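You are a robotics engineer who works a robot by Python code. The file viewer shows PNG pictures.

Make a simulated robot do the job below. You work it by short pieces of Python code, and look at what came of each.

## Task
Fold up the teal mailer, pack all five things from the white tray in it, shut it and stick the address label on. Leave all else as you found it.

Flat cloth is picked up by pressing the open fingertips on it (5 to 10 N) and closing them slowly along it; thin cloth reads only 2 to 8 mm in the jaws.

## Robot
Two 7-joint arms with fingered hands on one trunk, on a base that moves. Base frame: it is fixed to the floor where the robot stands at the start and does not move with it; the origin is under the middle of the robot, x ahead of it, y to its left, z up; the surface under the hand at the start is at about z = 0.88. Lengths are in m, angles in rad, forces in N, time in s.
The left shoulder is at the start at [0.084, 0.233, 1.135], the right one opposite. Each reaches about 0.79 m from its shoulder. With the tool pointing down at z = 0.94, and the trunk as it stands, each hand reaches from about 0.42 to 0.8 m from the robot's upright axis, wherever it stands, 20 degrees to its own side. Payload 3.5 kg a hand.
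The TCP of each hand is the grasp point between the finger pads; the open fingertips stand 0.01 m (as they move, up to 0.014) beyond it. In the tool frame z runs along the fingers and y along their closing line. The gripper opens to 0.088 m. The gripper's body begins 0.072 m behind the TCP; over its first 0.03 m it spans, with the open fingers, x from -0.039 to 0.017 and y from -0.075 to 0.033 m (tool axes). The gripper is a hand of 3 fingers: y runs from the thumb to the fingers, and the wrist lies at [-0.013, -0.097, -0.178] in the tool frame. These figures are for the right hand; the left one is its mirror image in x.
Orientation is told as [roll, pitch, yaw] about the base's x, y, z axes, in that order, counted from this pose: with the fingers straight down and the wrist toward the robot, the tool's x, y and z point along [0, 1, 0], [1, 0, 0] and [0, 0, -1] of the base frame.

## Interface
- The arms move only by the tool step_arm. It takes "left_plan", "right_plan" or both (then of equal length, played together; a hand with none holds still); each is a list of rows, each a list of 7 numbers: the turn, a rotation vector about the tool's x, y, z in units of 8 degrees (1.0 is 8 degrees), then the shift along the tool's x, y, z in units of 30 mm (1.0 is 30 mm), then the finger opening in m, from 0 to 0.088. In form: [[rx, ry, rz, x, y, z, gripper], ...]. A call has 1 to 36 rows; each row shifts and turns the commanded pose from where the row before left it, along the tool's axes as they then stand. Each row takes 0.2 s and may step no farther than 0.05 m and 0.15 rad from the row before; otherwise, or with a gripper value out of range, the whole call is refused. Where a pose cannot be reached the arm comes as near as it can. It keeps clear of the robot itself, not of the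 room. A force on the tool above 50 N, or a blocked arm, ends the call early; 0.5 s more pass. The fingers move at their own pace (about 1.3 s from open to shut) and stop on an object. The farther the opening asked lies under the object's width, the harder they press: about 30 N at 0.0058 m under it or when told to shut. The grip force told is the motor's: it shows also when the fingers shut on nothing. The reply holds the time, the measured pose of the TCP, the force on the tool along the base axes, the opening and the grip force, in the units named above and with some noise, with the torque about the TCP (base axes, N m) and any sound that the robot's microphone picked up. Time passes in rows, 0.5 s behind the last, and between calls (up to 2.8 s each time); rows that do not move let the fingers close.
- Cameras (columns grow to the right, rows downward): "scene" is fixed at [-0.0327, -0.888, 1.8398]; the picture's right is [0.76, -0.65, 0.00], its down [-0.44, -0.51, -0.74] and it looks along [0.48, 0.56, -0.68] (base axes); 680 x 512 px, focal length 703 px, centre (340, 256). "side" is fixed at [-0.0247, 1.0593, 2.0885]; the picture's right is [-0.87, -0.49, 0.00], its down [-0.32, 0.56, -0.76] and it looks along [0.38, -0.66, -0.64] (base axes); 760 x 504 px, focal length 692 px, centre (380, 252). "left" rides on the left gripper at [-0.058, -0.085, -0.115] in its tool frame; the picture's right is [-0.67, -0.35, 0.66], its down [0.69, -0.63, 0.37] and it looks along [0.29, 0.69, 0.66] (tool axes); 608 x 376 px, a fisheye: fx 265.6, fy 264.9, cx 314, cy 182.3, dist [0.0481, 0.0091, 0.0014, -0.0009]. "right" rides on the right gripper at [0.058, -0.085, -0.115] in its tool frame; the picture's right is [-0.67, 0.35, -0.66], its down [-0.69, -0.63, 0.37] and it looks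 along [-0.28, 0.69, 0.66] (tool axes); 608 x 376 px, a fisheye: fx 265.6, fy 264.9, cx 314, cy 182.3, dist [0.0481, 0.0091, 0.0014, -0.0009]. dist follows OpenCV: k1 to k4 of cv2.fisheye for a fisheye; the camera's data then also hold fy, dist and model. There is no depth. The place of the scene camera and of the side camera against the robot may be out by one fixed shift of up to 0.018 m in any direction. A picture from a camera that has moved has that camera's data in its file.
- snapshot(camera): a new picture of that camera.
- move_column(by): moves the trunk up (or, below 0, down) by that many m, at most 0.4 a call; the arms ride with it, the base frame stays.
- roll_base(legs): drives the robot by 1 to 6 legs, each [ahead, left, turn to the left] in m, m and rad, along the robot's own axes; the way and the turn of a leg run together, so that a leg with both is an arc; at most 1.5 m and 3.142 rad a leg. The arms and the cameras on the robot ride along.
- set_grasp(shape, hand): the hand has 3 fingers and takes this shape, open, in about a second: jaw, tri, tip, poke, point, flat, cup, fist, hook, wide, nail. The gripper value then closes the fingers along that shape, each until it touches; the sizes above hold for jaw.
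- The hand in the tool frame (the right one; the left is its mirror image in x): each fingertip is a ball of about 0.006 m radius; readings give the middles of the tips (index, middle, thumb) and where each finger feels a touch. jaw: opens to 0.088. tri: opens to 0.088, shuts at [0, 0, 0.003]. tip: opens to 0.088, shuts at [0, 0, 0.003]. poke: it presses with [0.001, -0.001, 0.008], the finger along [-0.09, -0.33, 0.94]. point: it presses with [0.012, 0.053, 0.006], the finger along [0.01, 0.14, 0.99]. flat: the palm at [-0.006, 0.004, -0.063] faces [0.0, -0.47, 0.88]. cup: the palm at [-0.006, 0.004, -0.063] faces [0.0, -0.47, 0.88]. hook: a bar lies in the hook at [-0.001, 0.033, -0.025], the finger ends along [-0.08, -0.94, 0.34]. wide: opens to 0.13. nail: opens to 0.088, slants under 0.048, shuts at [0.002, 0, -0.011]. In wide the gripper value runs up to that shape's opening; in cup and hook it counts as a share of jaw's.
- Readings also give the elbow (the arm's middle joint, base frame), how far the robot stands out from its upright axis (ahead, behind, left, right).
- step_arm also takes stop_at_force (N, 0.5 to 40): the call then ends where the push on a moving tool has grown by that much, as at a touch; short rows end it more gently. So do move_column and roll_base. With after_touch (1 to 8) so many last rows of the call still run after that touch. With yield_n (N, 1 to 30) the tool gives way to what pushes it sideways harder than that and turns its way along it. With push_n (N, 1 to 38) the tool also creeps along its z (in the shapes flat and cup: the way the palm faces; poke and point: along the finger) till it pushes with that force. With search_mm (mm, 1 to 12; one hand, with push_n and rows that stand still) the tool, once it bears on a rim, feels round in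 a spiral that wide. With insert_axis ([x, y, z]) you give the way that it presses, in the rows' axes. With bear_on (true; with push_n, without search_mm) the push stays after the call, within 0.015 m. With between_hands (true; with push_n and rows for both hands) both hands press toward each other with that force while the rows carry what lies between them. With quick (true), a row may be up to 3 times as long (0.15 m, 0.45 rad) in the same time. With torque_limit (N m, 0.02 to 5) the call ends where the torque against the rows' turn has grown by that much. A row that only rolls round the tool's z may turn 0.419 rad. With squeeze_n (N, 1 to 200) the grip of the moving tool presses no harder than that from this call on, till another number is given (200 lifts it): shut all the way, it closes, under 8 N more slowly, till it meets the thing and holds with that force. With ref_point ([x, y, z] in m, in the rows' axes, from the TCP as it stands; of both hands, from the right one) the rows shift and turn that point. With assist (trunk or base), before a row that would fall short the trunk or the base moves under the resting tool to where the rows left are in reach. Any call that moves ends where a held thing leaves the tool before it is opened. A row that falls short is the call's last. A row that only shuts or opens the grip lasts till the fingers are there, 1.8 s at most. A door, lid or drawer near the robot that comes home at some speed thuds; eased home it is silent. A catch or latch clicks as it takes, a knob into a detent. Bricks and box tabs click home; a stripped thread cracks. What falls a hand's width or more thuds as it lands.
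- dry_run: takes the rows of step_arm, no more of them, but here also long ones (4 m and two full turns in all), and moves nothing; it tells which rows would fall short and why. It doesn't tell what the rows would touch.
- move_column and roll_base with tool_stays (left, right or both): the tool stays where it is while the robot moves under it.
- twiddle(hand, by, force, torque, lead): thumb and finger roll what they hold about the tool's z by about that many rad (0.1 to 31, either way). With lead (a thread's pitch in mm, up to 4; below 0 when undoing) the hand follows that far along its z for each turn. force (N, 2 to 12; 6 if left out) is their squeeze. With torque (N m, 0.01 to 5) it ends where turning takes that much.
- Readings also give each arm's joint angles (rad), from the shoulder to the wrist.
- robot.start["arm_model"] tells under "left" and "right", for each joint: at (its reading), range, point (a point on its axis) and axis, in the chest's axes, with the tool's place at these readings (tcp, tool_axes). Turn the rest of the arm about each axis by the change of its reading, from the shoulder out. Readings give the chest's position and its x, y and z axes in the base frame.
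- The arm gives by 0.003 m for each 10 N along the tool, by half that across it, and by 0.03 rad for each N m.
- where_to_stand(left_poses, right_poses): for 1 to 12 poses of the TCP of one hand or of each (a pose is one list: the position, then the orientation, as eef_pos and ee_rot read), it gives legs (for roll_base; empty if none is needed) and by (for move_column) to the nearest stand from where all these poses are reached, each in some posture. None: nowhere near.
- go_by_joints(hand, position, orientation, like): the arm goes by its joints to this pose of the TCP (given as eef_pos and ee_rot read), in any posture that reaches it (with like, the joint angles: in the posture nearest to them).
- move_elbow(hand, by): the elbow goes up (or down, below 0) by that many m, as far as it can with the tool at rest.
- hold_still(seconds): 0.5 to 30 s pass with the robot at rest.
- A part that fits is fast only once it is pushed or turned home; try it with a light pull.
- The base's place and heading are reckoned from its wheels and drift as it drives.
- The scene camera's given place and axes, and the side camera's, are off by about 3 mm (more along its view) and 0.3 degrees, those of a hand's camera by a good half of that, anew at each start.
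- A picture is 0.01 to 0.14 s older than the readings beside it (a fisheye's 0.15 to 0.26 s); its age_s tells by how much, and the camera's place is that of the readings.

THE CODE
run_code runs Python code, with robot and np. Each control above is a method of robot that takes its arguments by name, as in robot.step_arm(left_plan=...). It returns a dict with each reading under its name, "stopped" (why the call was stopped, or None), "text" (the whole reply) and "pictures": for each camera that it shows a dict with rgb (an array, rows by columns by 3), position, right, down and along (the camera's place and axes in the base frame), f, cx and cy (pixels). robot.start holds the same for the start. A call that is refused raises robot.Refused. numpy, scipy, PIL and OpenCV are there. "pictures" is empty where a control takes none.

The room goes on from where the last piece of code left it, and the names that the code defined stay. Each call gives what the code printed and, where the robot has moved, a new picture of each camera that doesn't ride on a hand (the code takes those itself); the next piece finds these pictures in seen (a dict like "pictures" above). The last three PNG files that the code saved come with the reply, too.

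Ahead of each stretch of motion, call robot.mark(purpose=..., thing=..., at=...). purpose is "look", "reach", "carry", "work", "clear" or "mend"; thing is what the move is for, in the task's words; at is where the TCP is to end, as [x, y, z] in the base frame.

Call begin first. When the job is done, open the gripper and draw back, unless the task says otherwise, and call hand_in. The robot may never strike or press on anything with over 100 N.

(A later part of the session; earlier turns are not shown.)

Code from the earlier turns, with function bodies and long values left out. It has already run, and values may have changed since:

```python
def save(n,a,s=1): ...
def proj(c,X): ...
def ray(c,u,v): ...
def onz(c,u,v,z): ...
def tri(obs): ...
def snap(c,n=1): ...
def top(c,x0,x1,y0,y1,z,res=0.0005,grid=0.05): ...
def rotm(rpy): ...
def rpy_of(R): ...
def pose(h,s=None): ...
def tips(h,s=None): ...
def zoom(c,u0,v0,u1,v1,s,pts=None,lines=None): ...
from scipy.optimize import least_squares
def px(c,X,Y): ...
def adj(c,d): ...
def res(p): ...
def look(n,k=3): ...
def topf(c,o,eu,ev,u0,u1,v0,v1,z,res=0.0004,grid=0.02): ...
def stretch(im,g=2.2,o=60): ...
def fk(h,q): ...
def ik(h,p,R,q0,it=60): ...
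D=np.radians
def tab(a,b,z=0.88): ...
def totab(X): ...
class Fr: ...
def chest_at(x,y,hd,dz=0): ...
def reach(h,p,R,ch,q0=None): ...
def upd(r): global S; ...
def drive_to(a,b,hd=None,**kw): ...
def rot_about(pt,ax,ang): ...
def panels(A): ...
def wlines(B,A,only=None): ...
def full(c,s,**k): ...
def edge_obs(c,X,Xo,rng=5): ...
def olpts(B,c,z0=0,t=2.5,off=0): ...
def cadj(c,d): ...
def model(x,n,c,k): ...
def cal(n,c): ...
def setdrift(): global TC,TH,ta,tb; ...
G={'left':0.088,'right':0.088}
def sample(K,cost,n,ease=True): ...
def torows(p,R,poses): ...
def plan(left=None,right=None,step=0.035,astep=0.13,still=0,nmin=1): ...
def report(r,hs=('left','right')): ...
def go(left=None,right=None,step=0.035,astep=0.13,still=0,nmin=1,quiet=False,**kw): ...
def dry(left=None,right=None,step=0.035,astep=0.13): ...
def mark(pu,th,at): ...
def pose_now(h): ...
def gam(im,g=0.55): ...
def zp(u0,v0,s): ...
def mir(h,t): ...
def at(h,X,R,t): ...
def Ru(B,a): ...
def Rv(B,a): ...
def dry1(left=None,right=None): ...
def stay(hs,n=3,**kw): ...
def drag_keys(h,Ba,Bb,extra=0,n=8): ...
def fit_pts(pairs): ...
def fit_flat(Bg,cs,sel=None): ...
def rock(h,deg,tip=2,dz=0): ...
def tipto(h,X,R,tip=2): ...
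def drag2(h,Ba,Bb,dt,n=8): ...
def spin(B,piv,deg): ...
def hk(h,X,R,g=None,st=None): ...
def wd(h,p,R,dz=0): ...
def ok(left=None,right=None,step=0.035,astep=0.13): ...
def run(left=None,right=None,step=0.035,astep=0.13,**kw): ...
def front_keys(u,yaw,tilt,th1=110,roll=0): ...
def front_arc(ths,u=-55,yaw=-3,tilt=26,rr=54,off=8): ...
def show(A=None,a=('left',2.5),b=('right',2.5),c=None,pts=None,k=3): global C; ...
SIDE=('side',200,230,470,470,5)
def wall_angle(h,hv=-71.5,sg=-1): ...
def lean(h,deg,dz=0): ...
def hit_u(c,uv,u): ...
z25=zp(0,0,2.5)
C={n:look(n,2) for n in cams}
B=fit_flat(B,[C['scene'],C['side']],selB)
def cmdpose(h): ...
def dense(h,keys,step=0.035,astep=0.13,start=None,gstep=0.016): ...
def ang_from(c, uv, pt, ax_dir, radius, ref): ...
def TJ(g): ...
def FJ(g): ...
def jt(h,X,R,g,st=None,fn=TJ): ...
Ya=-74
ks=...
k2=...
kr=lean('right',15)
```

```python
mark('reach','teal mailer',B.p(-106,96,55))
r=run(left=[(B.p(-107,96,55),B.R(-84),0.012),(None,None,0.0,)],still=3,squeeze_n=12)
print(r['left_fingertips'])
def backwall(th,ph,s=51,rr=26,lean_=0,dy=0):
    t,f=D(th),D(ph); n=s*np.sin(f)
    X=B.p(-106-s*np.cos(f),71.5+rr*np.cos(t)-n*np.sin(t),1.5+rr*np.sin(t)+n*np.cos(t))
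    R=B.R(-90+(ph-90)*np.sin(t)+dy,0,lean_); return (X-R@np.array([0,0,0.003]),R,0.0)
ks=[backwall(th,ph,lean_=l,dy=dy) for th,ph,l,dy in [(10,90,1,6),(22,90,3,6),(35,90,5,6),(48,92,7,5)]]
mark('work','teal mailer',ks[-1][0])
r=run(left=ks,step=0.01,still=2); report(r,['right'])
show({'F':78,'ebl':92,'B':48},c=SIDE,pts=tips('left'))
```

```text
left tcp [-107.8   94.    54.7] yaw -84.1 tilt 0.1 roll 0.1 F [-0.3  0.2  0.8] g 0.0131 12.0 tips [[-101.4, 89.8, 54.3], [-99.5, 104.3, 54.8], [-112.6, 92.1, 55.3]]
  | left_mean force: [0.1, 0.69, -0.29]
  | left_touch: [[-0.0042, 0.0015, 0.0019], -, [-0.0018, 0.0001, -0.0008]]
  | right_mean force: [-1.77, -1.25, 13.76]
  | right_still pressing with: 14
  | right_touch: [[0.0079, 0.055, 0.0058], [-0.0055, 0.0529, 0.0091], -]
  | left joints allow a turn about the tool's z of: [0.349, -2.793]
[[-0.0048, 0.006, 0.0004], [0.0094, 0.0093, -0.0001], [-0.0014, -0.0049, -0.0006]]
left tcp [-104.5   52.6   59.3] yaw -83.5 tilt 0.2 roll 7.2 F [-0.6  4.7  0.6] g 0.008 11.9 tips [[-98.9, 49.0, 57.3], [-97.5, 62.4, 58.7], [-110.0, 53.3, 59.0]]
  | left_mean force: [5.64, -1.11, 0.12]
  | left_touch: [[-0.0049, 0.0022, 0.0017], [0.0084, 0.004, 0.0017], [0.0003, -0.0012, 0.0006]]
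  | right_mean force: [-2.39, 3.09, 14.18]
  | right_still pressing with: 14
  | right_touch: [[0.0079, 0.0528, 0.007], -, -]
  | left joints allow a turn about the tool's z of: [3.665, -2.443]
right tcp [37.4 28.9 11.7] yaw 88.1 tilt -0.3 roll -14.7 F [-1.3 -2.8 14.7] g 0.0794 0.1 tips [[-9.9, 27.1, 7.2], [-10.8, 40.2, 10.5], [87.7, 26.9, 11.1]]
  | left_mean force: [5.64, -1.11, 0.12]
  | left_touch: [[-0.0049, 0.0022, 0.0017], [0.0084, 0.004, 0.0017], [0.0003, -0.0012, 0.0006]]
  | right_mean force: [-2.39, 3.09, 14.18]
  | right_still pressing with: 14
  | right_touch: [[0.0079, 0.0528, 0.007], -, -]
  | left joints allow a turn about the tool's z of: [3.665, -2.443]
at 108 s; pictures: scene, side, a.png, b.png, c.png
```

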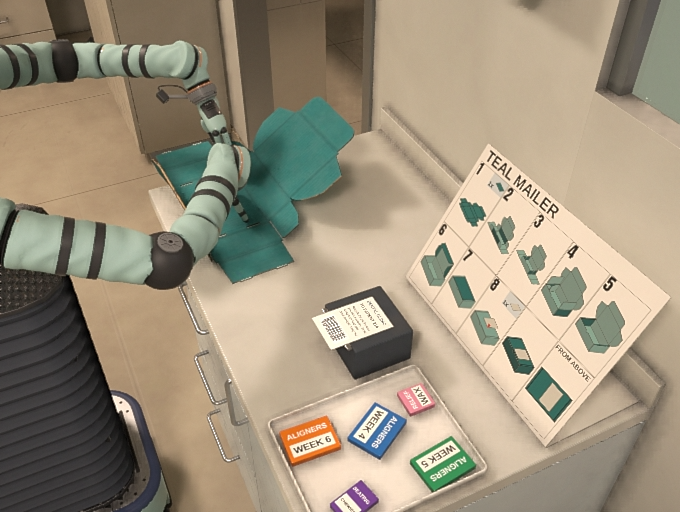

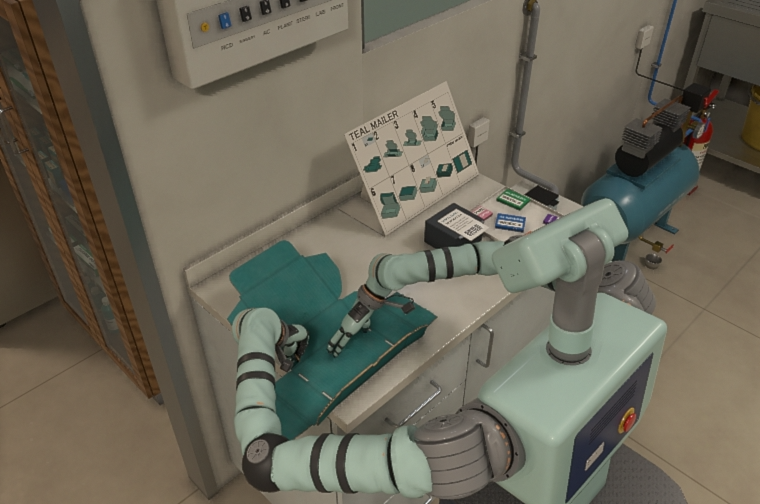

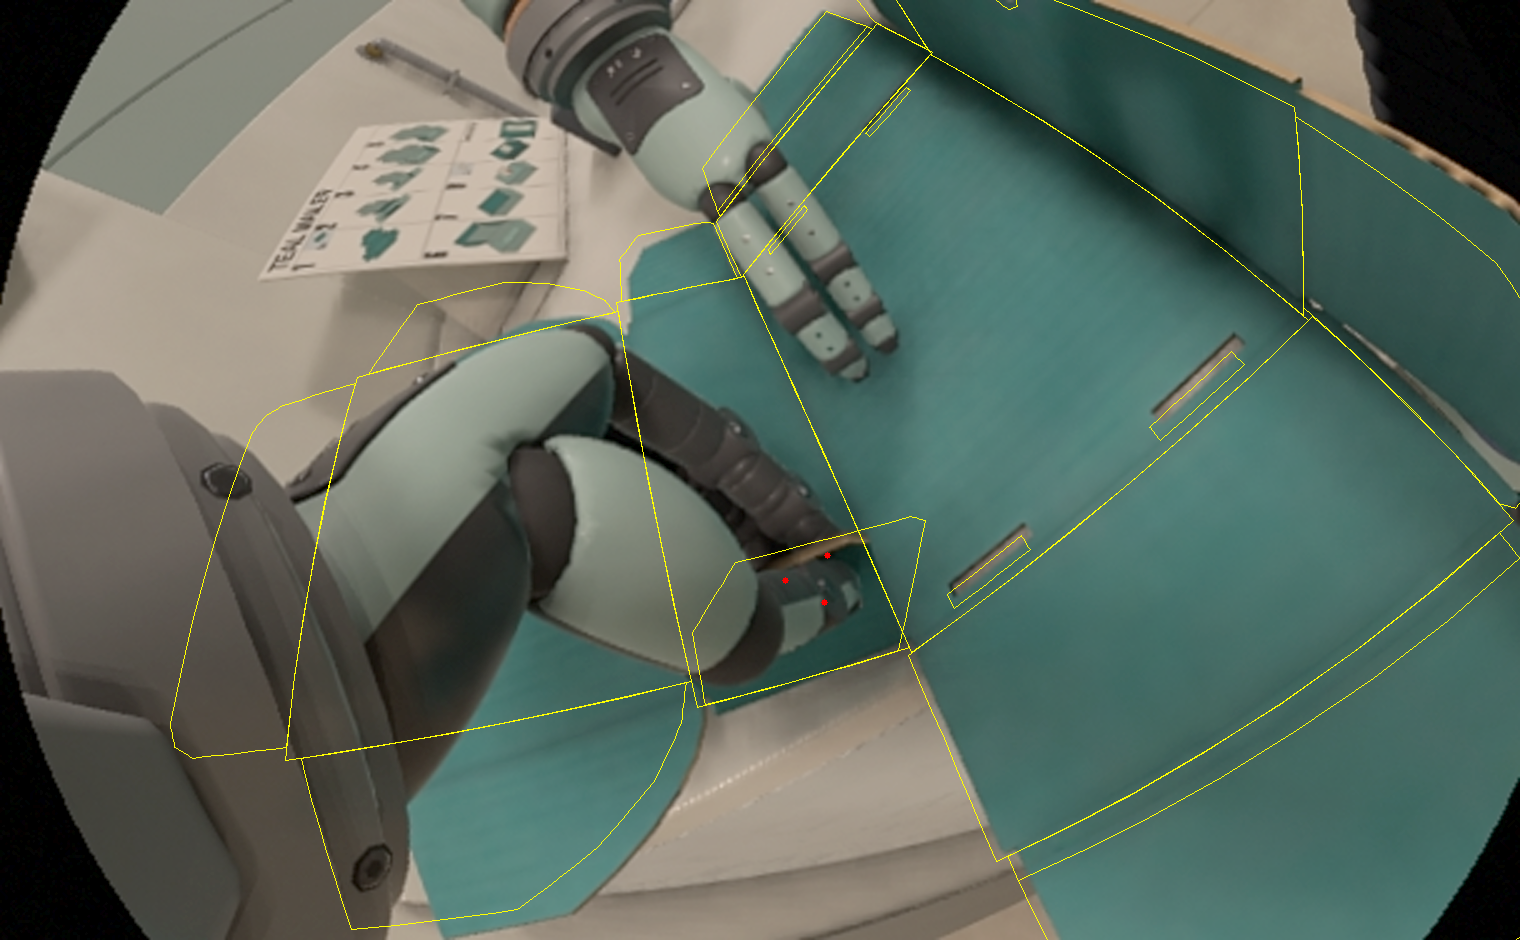

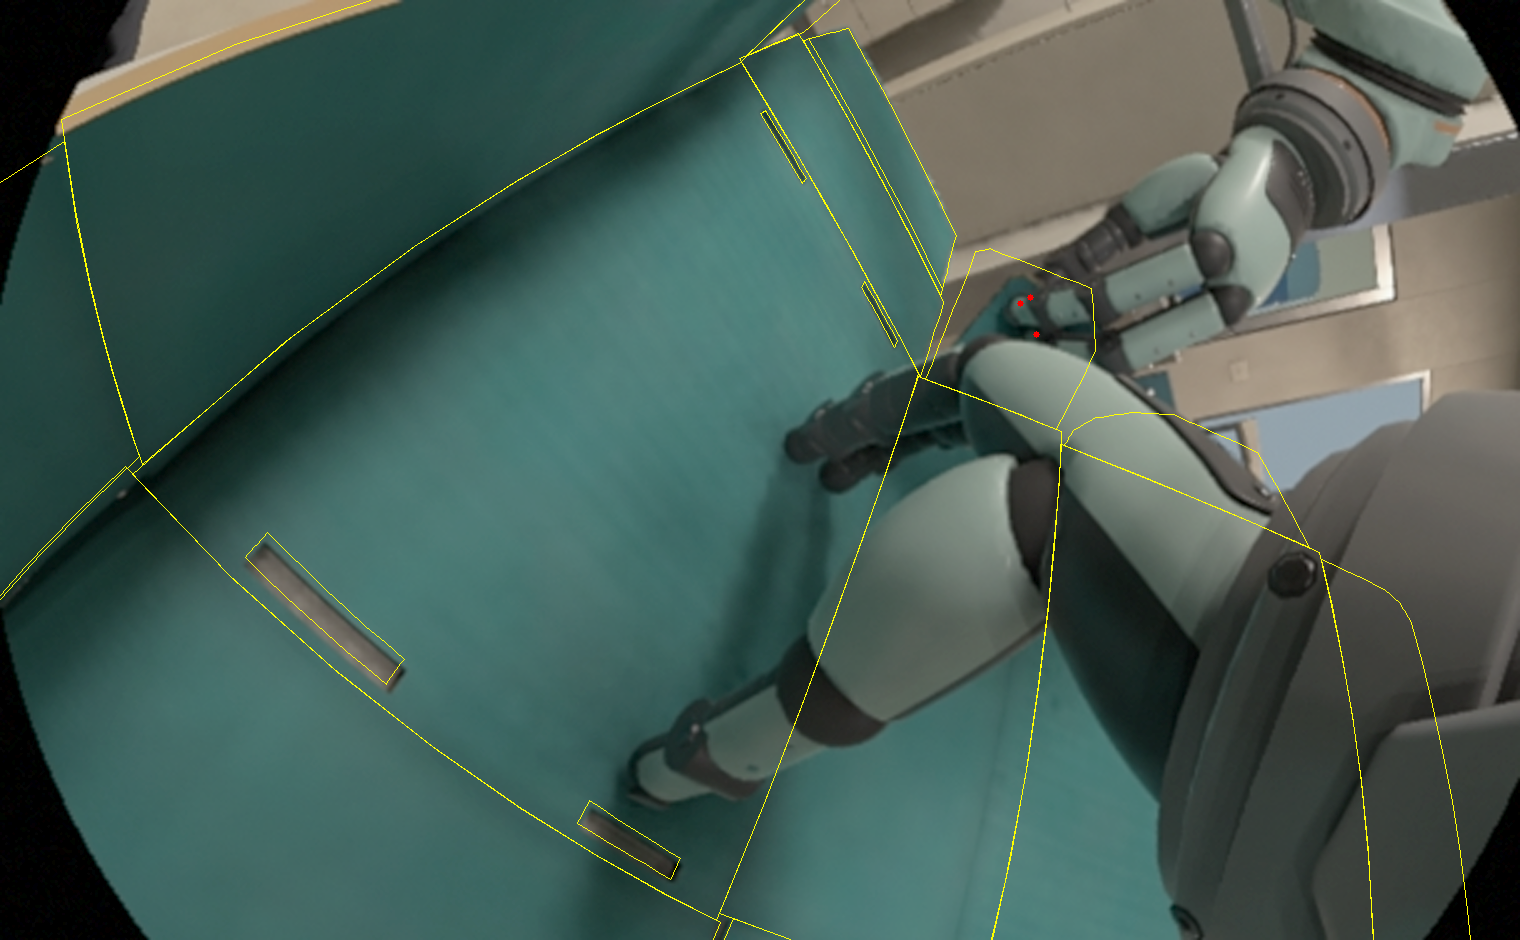

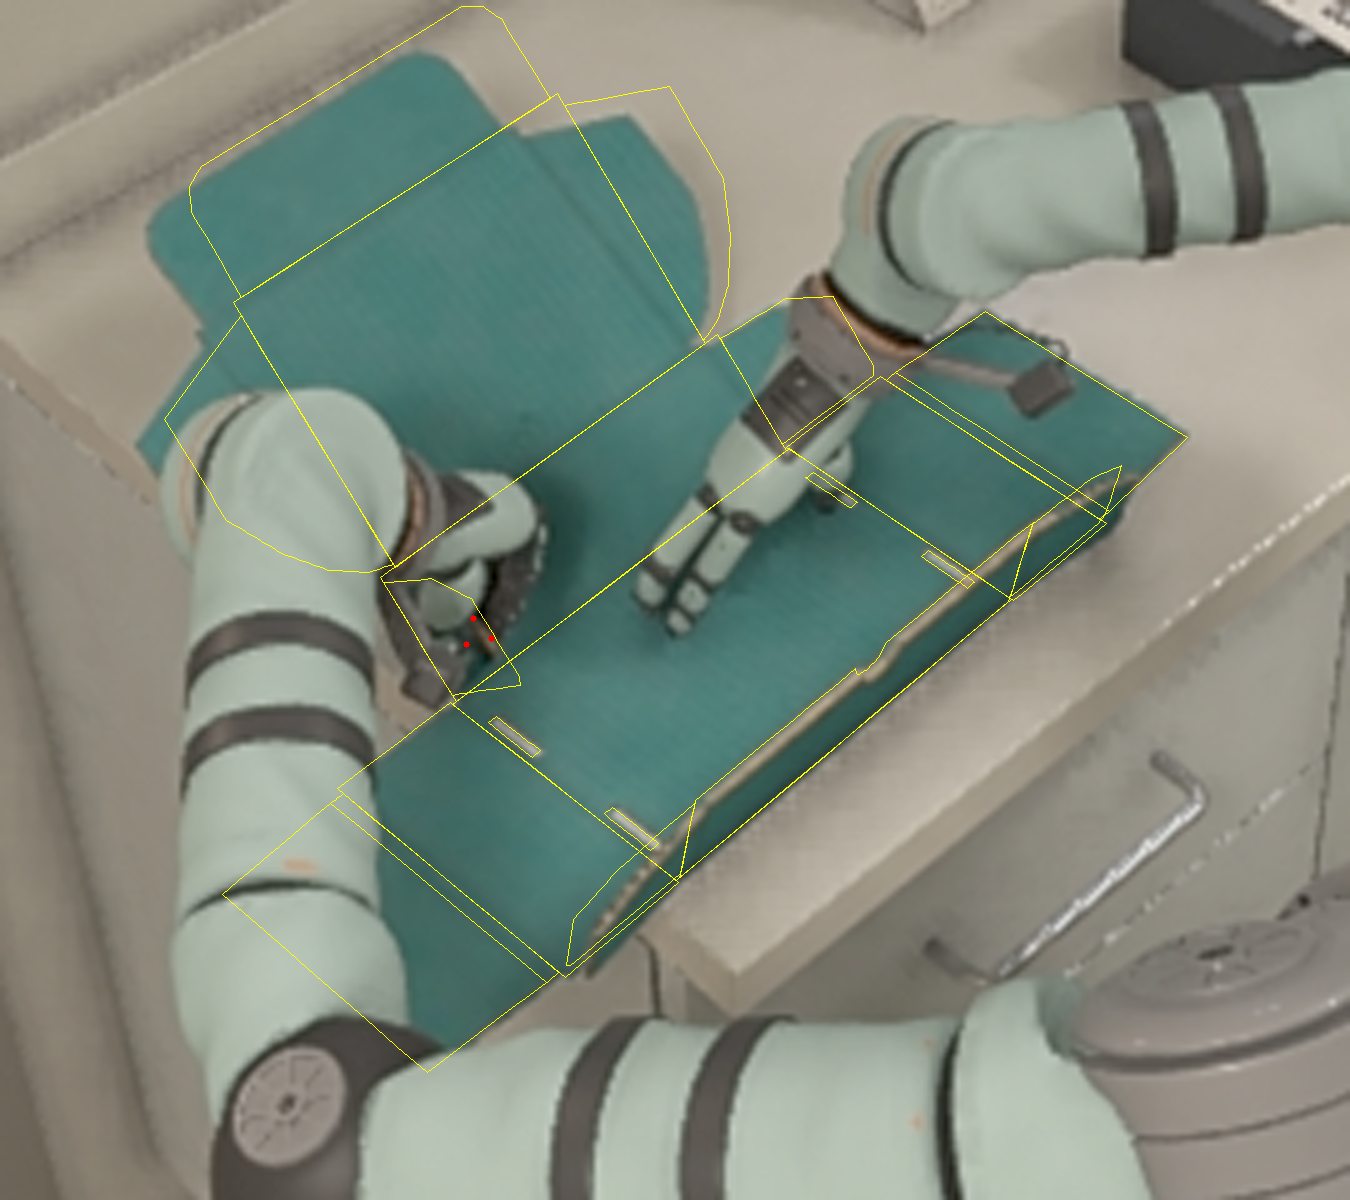

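```python
zsd=zp(200,230,5)
def fit_ang(names_,obs,A0,Bf=None):
    # obs: (camera, uv, panel, vertex index)
    Bf=Bf or B
    def f(x):
        A=dict(A0); A.update(zip(names_,x)); Pn=panels(A)
        return np.concatenate([proj(c,Bf.p(*Pn[n][i]))-uv for c,uv,n,i in obs])
    s=least_squares(f,[A0.get(k,0) for k in names_]); return dict(zip(names_,s.x.round(1))),np.abs(s.fun).max().round(1)
print(fit_ang(['B','L'],[(C['side'],zsd(627,114),'flr',5),(C['side'],zsd(137,443),'fll',5),(C['side'],zsd(199,329),'L',3),(C['left'],z25(718,714),'ebl',5),(C['left'],z25(573,914),'fll',4)],{'B':35,'L':0,'ebl':92}))
print(fit_ang(['B','ebl'],[(C['left'],z25(868,545),'ebl',1),(C['right'],z25(1008,279),'ebl',1)],{'B':35,'L':0,'ebl':92}))
save('a.png',gam(zoom(C['left'],260,170,400,300,9,pts=tips('left'),lines=wlines(B,{'B':35,'ebl':92},['ebl','B']))))
save('b.png',gam(zoom(C['right'],360,70,500,180,9,pts=tips('left'),lines=wlines(B,{'B':35,'ebl':92},['ebl','B']))))
```

```text
({'B': np.float64(35.1), 'L': np.float64(-4.2)}, np.float64(2.0))
({'B': np.float64(34.9), 'ebl': np.float64(91.9)}, np.float64(3.3))
at 108 s; pictures: a.png, b.png
```

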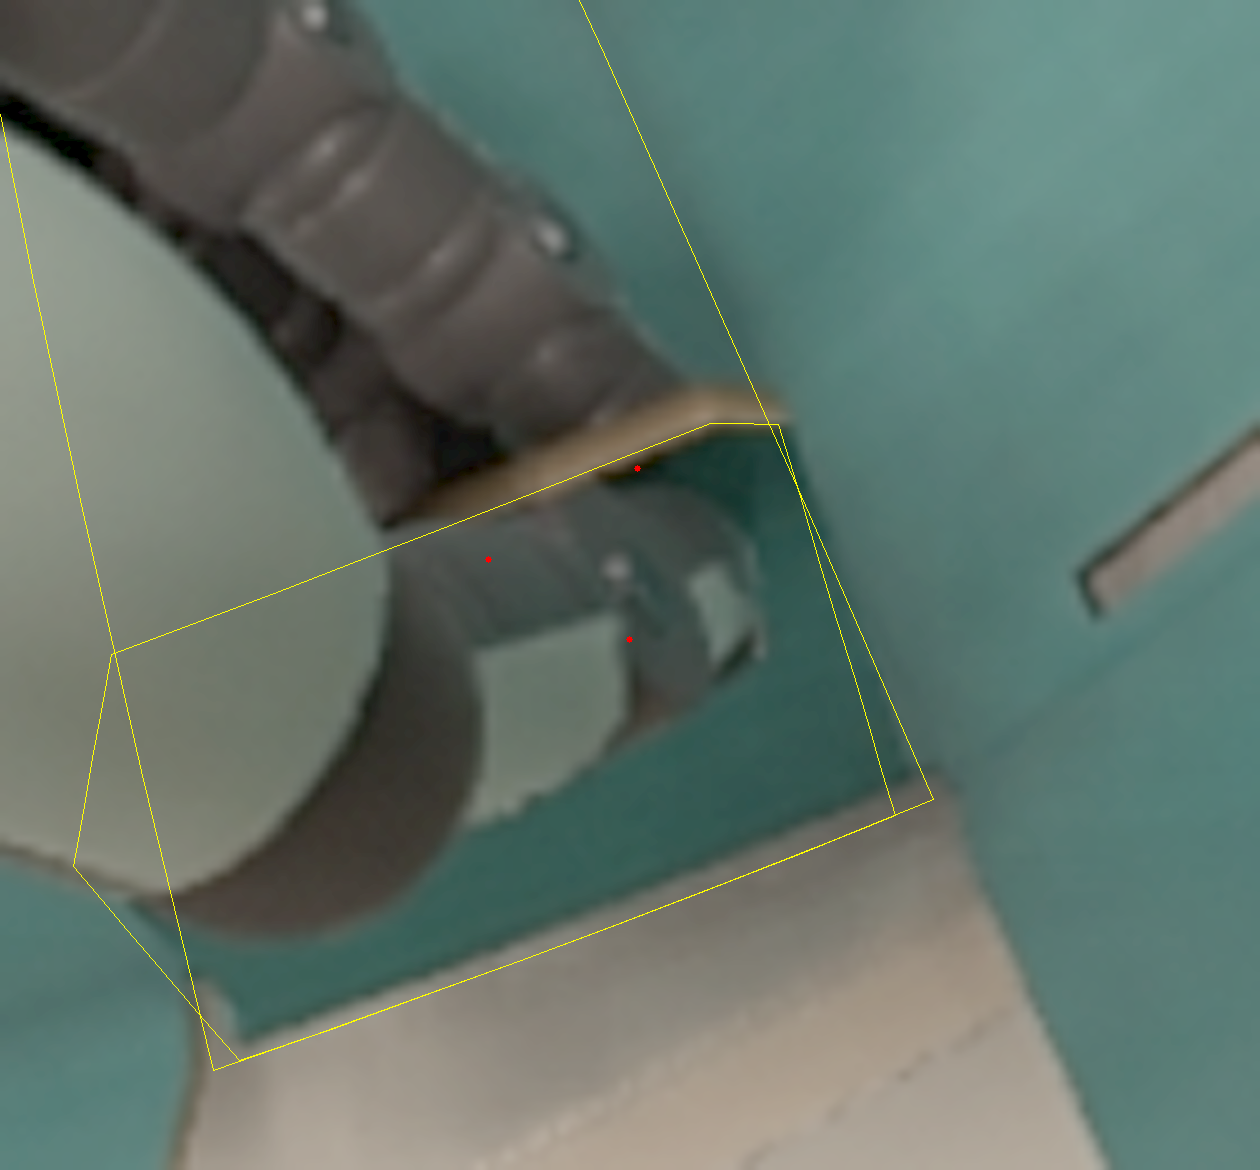

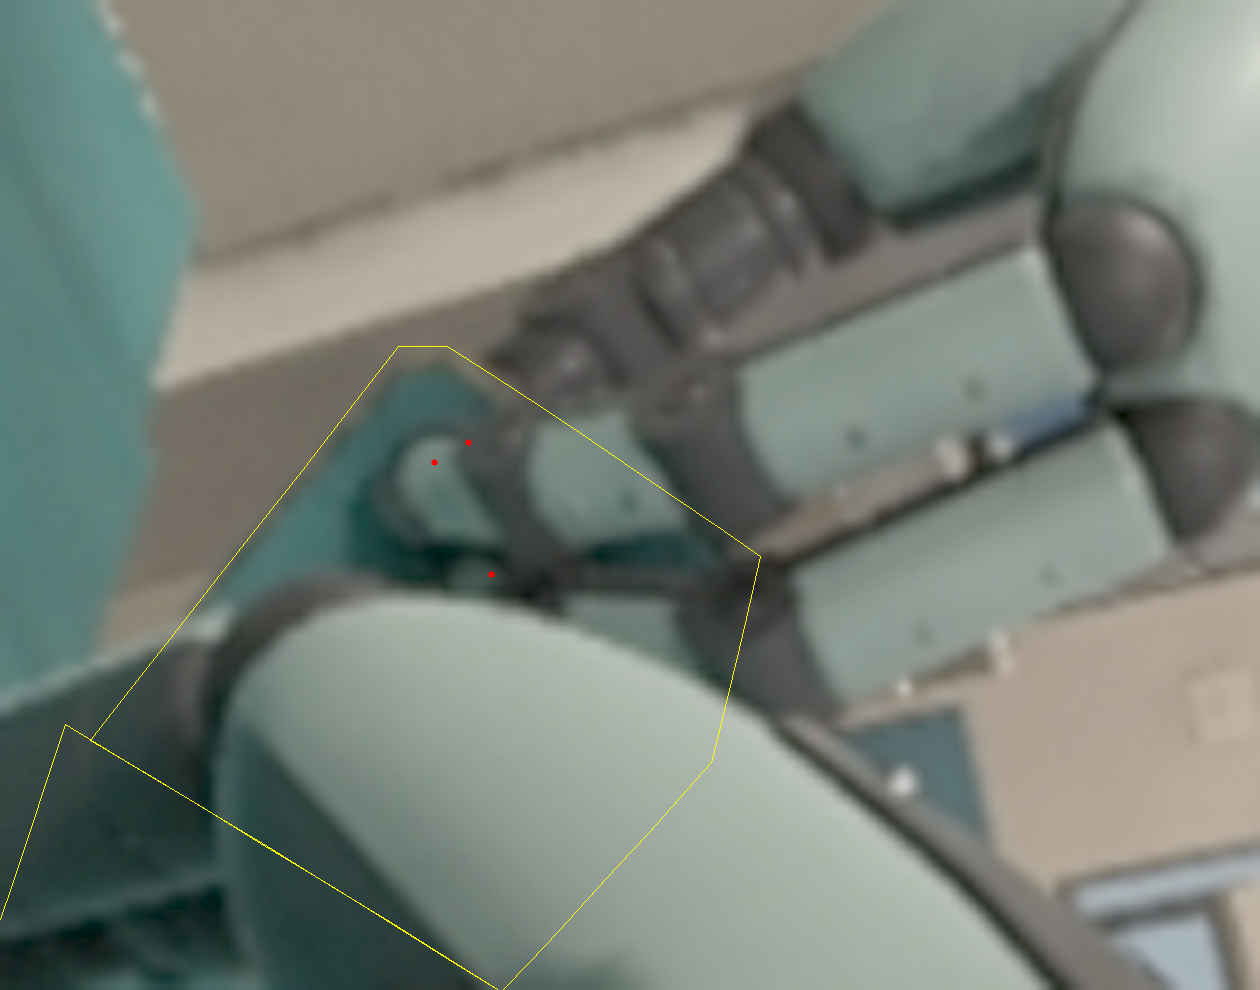

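```python
r=stay(['left'],2,squeeze_n=30)
ks=[backwall(th,ph,s=s,rr=19,lean_=l,dy=dy) for th,ph,s,l,dy in [(47,95,56,10,5),(58,101,55,13,4),(69,110,54,14,3),(80,120,53,14,2)]]
mark('work','teal mailer',ks[-1][0])
r=run(left=ks,step=0.009,still=2); report(r,['right'])
show({'F':78,'ebl':120,'B':78},c=SIDE,pts=tips('left'))
```

```text
left tcp [-104.5   51.8   59.2] yaw -83.5 tilt 0.1 roll 7.1 F [1.3 4.6 0.4] g 0.0042 29.6 tips [[-99.0, 48.3, 57.2], [-98.8, 64.1, 58.2], [-107.8, 50.3, 59.5]]
  | left_mean force: [4.04, -1.0, 0.56]
  | left_touch: [[-0.0047, 0.0025, 0.0024], [0.0112, 0.0039, 0.0032], [-0.0016, -0.0019, -0.0002]]
  | right_mean force: [-2.62, 2.86, 13.6]
  | right_still pressing with: 14
  | right_touch: [[0.0079, 0.0528, 0.0068], -, -]
  | left joints allow a turn about the tool's z of: [3.665, -2.443]
left tcp [-78.1  28.1  35. ] yaw -58.7 tilt 0.1 roll 14.4 F [1.7 1.  7.1] g 0.0034 29.7 tips [[-71.7, 27.5, 32.5], [-78.1, 41.7, 35.5], [-80.6, 25.8, 34.2]]
  | left_mean force: [2.14, -1.49, 7.04]
  | left_touch: [[-0.0037, 0.0025, 0.0018], [0.0106, 0.004, 0.0018], [-0.0005, 0.0004, 0.0004]]
  | right_mean force: [-1.63, 3.27, 12.7]
  | right_still pressing with: 14
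  | right_touch: [[0.008, 0.0516, 0.0071], -, -]
  | left joints allow a turn about the tool's z of: [3.316, -2.443]
right tcp [38.2 27.4 11. ] yaw 87.9 tilt -0.3 roll -14.8 F [-2.8 -1.8 12.7] g 0.0798 0.1 tips [[-9.1, 25.7, 6.4], [-12.0, 38.7, 10.6], [88.4, 25.4, 10.4]]
  | left_mean force: [2.14, -1.49, 7.04]
  | left_touch: [[-0.0037, 0.0025, 0.0018], [0.0106, 0.004, 0.0018], [-0.0005, 0.0004, 0.0004]]
  | right_mean force: [-1.63, 3.27, 12.7]
  | right_still pressing with: 14
  | right_touch: [[0.008, 0.0516, 0.0071], -, -]
  | left joints allow a turn about the tool's z of: [3.316, -2.443]
at 115 s; pictures: scene, side, a.png, b.png, c.png
```

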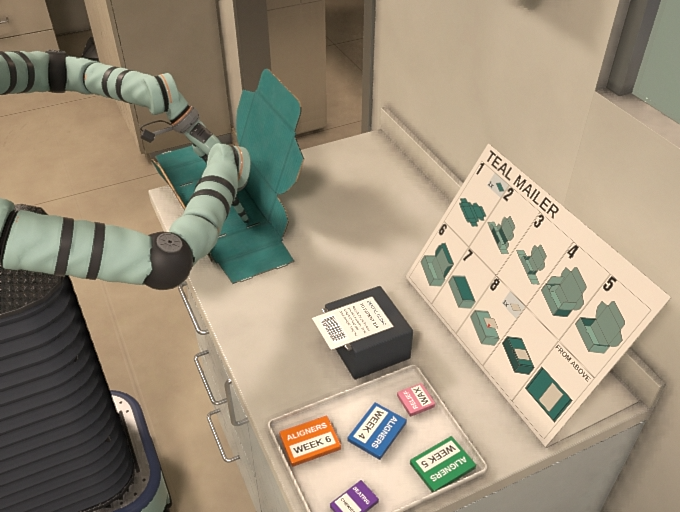

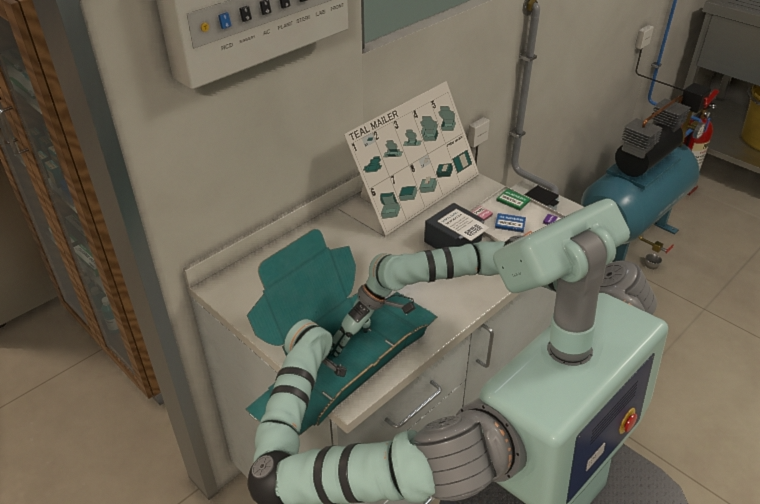

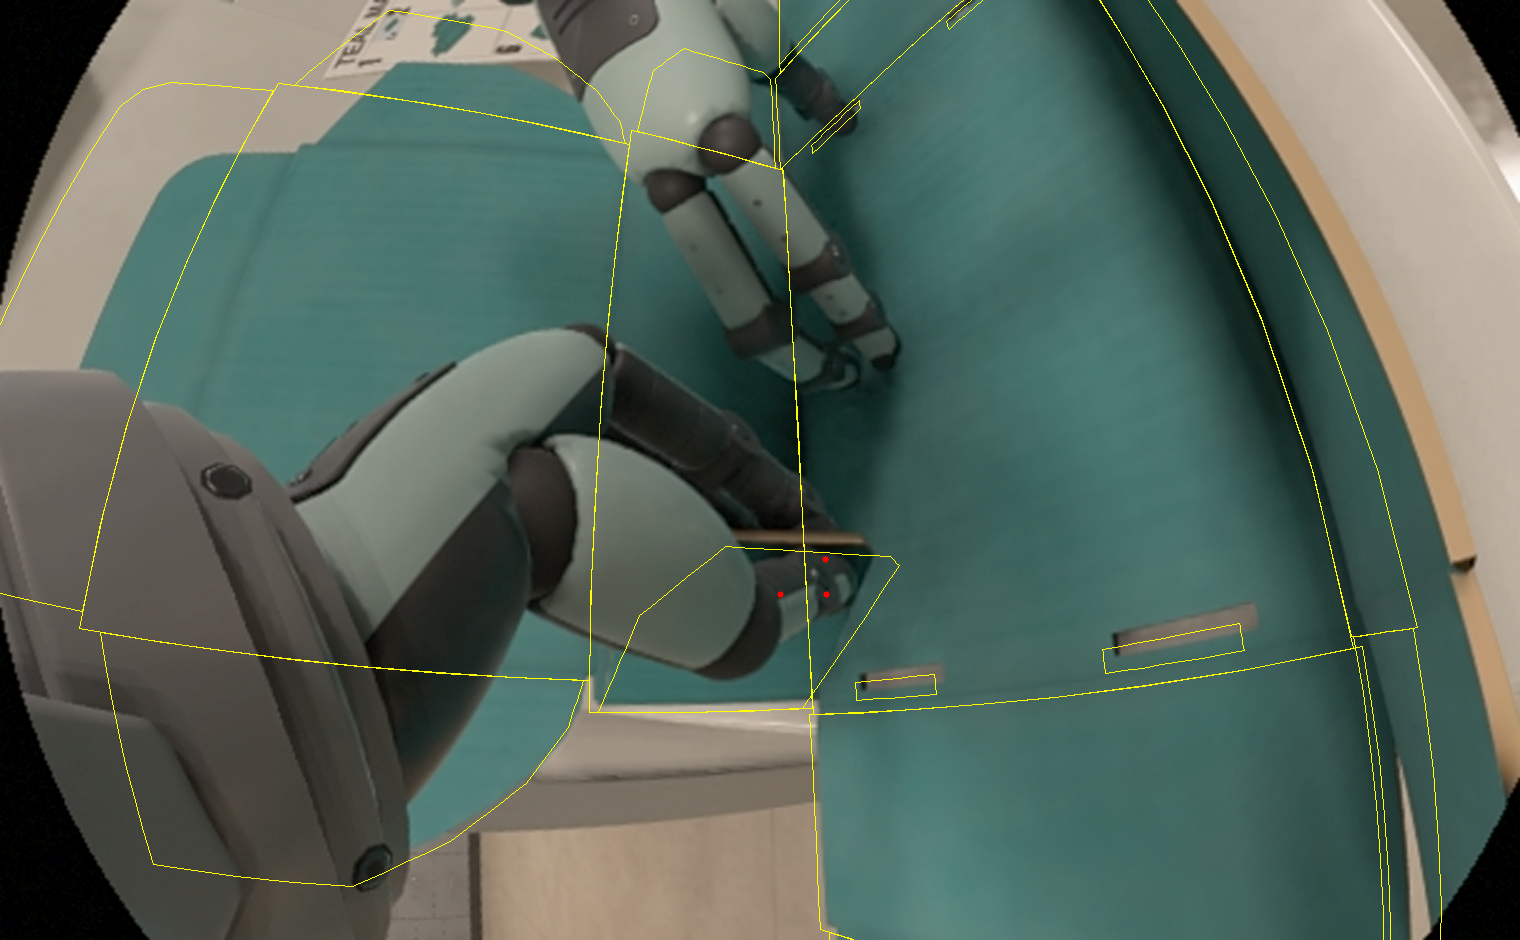

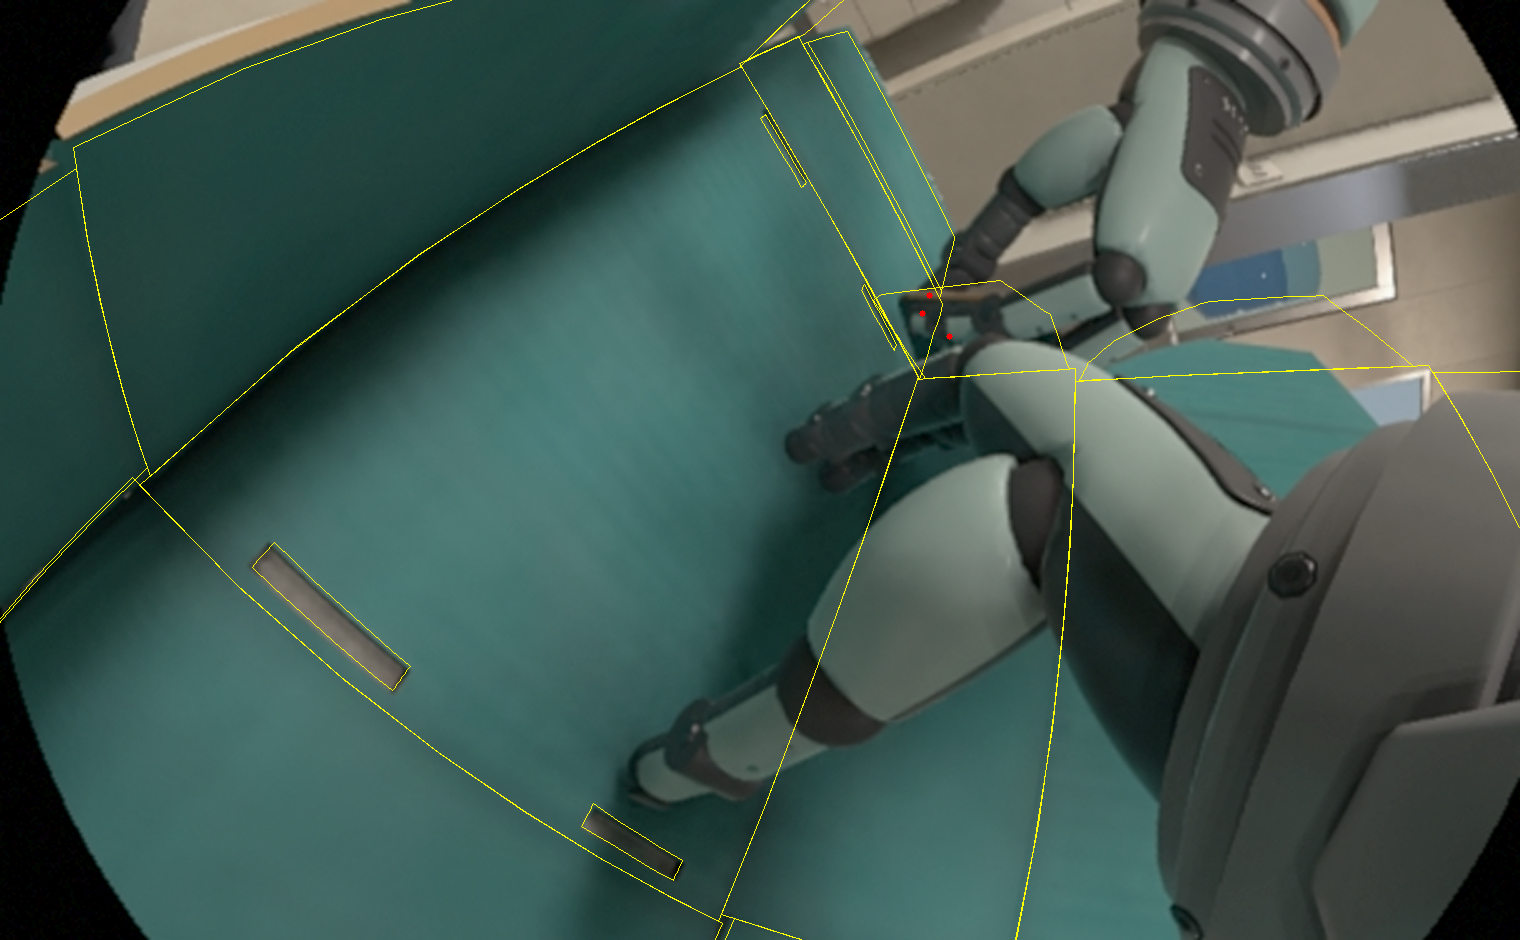

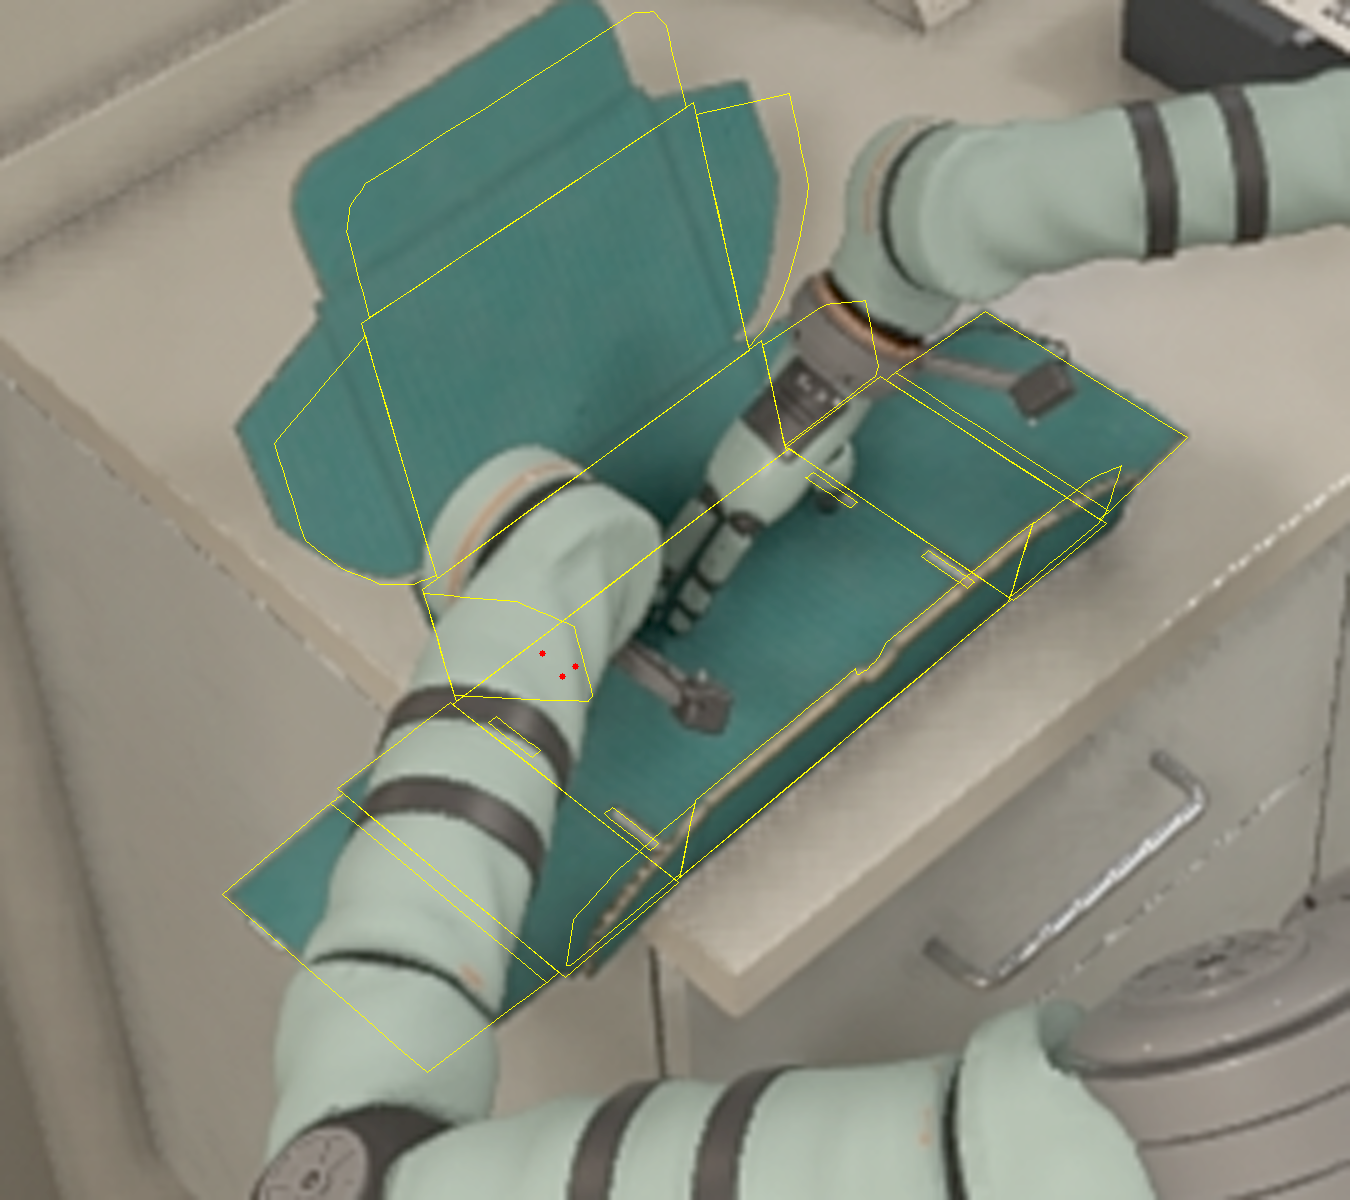

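```python
print(fit_ang(['B','L'],[(C['side'],zsd(747,81),'flr',5),(C['side'],zsd(236,428),'fll',5),(C['side'],zsd(316,303),'L',3)],{'B':70,'L':0,'ebl':120}))
ks=[backwall(th,121,s=55,rr=17,lean_=l,dy=2) for th,l in [(80,14),(88,14),(95,14)]]
mark('work','teal mailer',ks[-1][0])
r=run(left=ks,step=0.006,still=2); report(r,['right'])
show({'F':76,'ebl':121,'B':90},c=SIDE,pts=tips('left'))
```

```text
({'B': np.float64(71.3), 'L': np.float64(-3.6)}, np.float64(0.5))
left tcp [-75.3  23.6  18.5] yaw -56.9 tilt 0.2 roll 14.0 F [ 1.4 -0.7  7.5] g 0.0028 30.1 tips [[-70.2, 21.9, 15.6], [-76.9, 35.1, 19.0], [-77.6, 20.8, 17.7]]
  | left_mean force: [-1.54, -1.76, 7.86]
  | left_touch: [[-0.0041, 0.0017, 0.0018], [0.0101, 0.0018, 0.003], [-0.0025, 0.0, 0.0009]]
  | right_mean force: [-0.72, 2.55, 13.8]
  | right_still pressing with: 14
  | right_touch: [[0.0085, 0.0521, 0.0068], -, -]
  | left joints allow a turn about the tool's z of: [3.142, -2.269]
right tcp [38.3 27.4 10.8] yaw 87.8 tilt -0.3 roll -14.8 F [-2.6 -1.6 13.7] g 0.0801 0.1 tips [[-9.0, 25.8, 6.3], [-11.8, 38.7, 10.5], [88.5, 25.2, 10.2]]
  | left_mean force: [-1.54, -1.76, 7.86]
  | left_touch: [[-0.0041, 0.0017, 0.0018], [0.0101, 0.0018, 0.003], [-0.0025, 0.0, 0.0009]]
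  | right_mean force: [-0.72, 2.55, 13.8]
  | right_still pressing with: 14
  | right_touch: [[0.0085, 0.0521, 0.0068], -, -]
  | left joints allow a turn about the tool's z of: [3.142, -2.269]
at 119 s; pictures: scene, side, a.png, b.png, c.png
```

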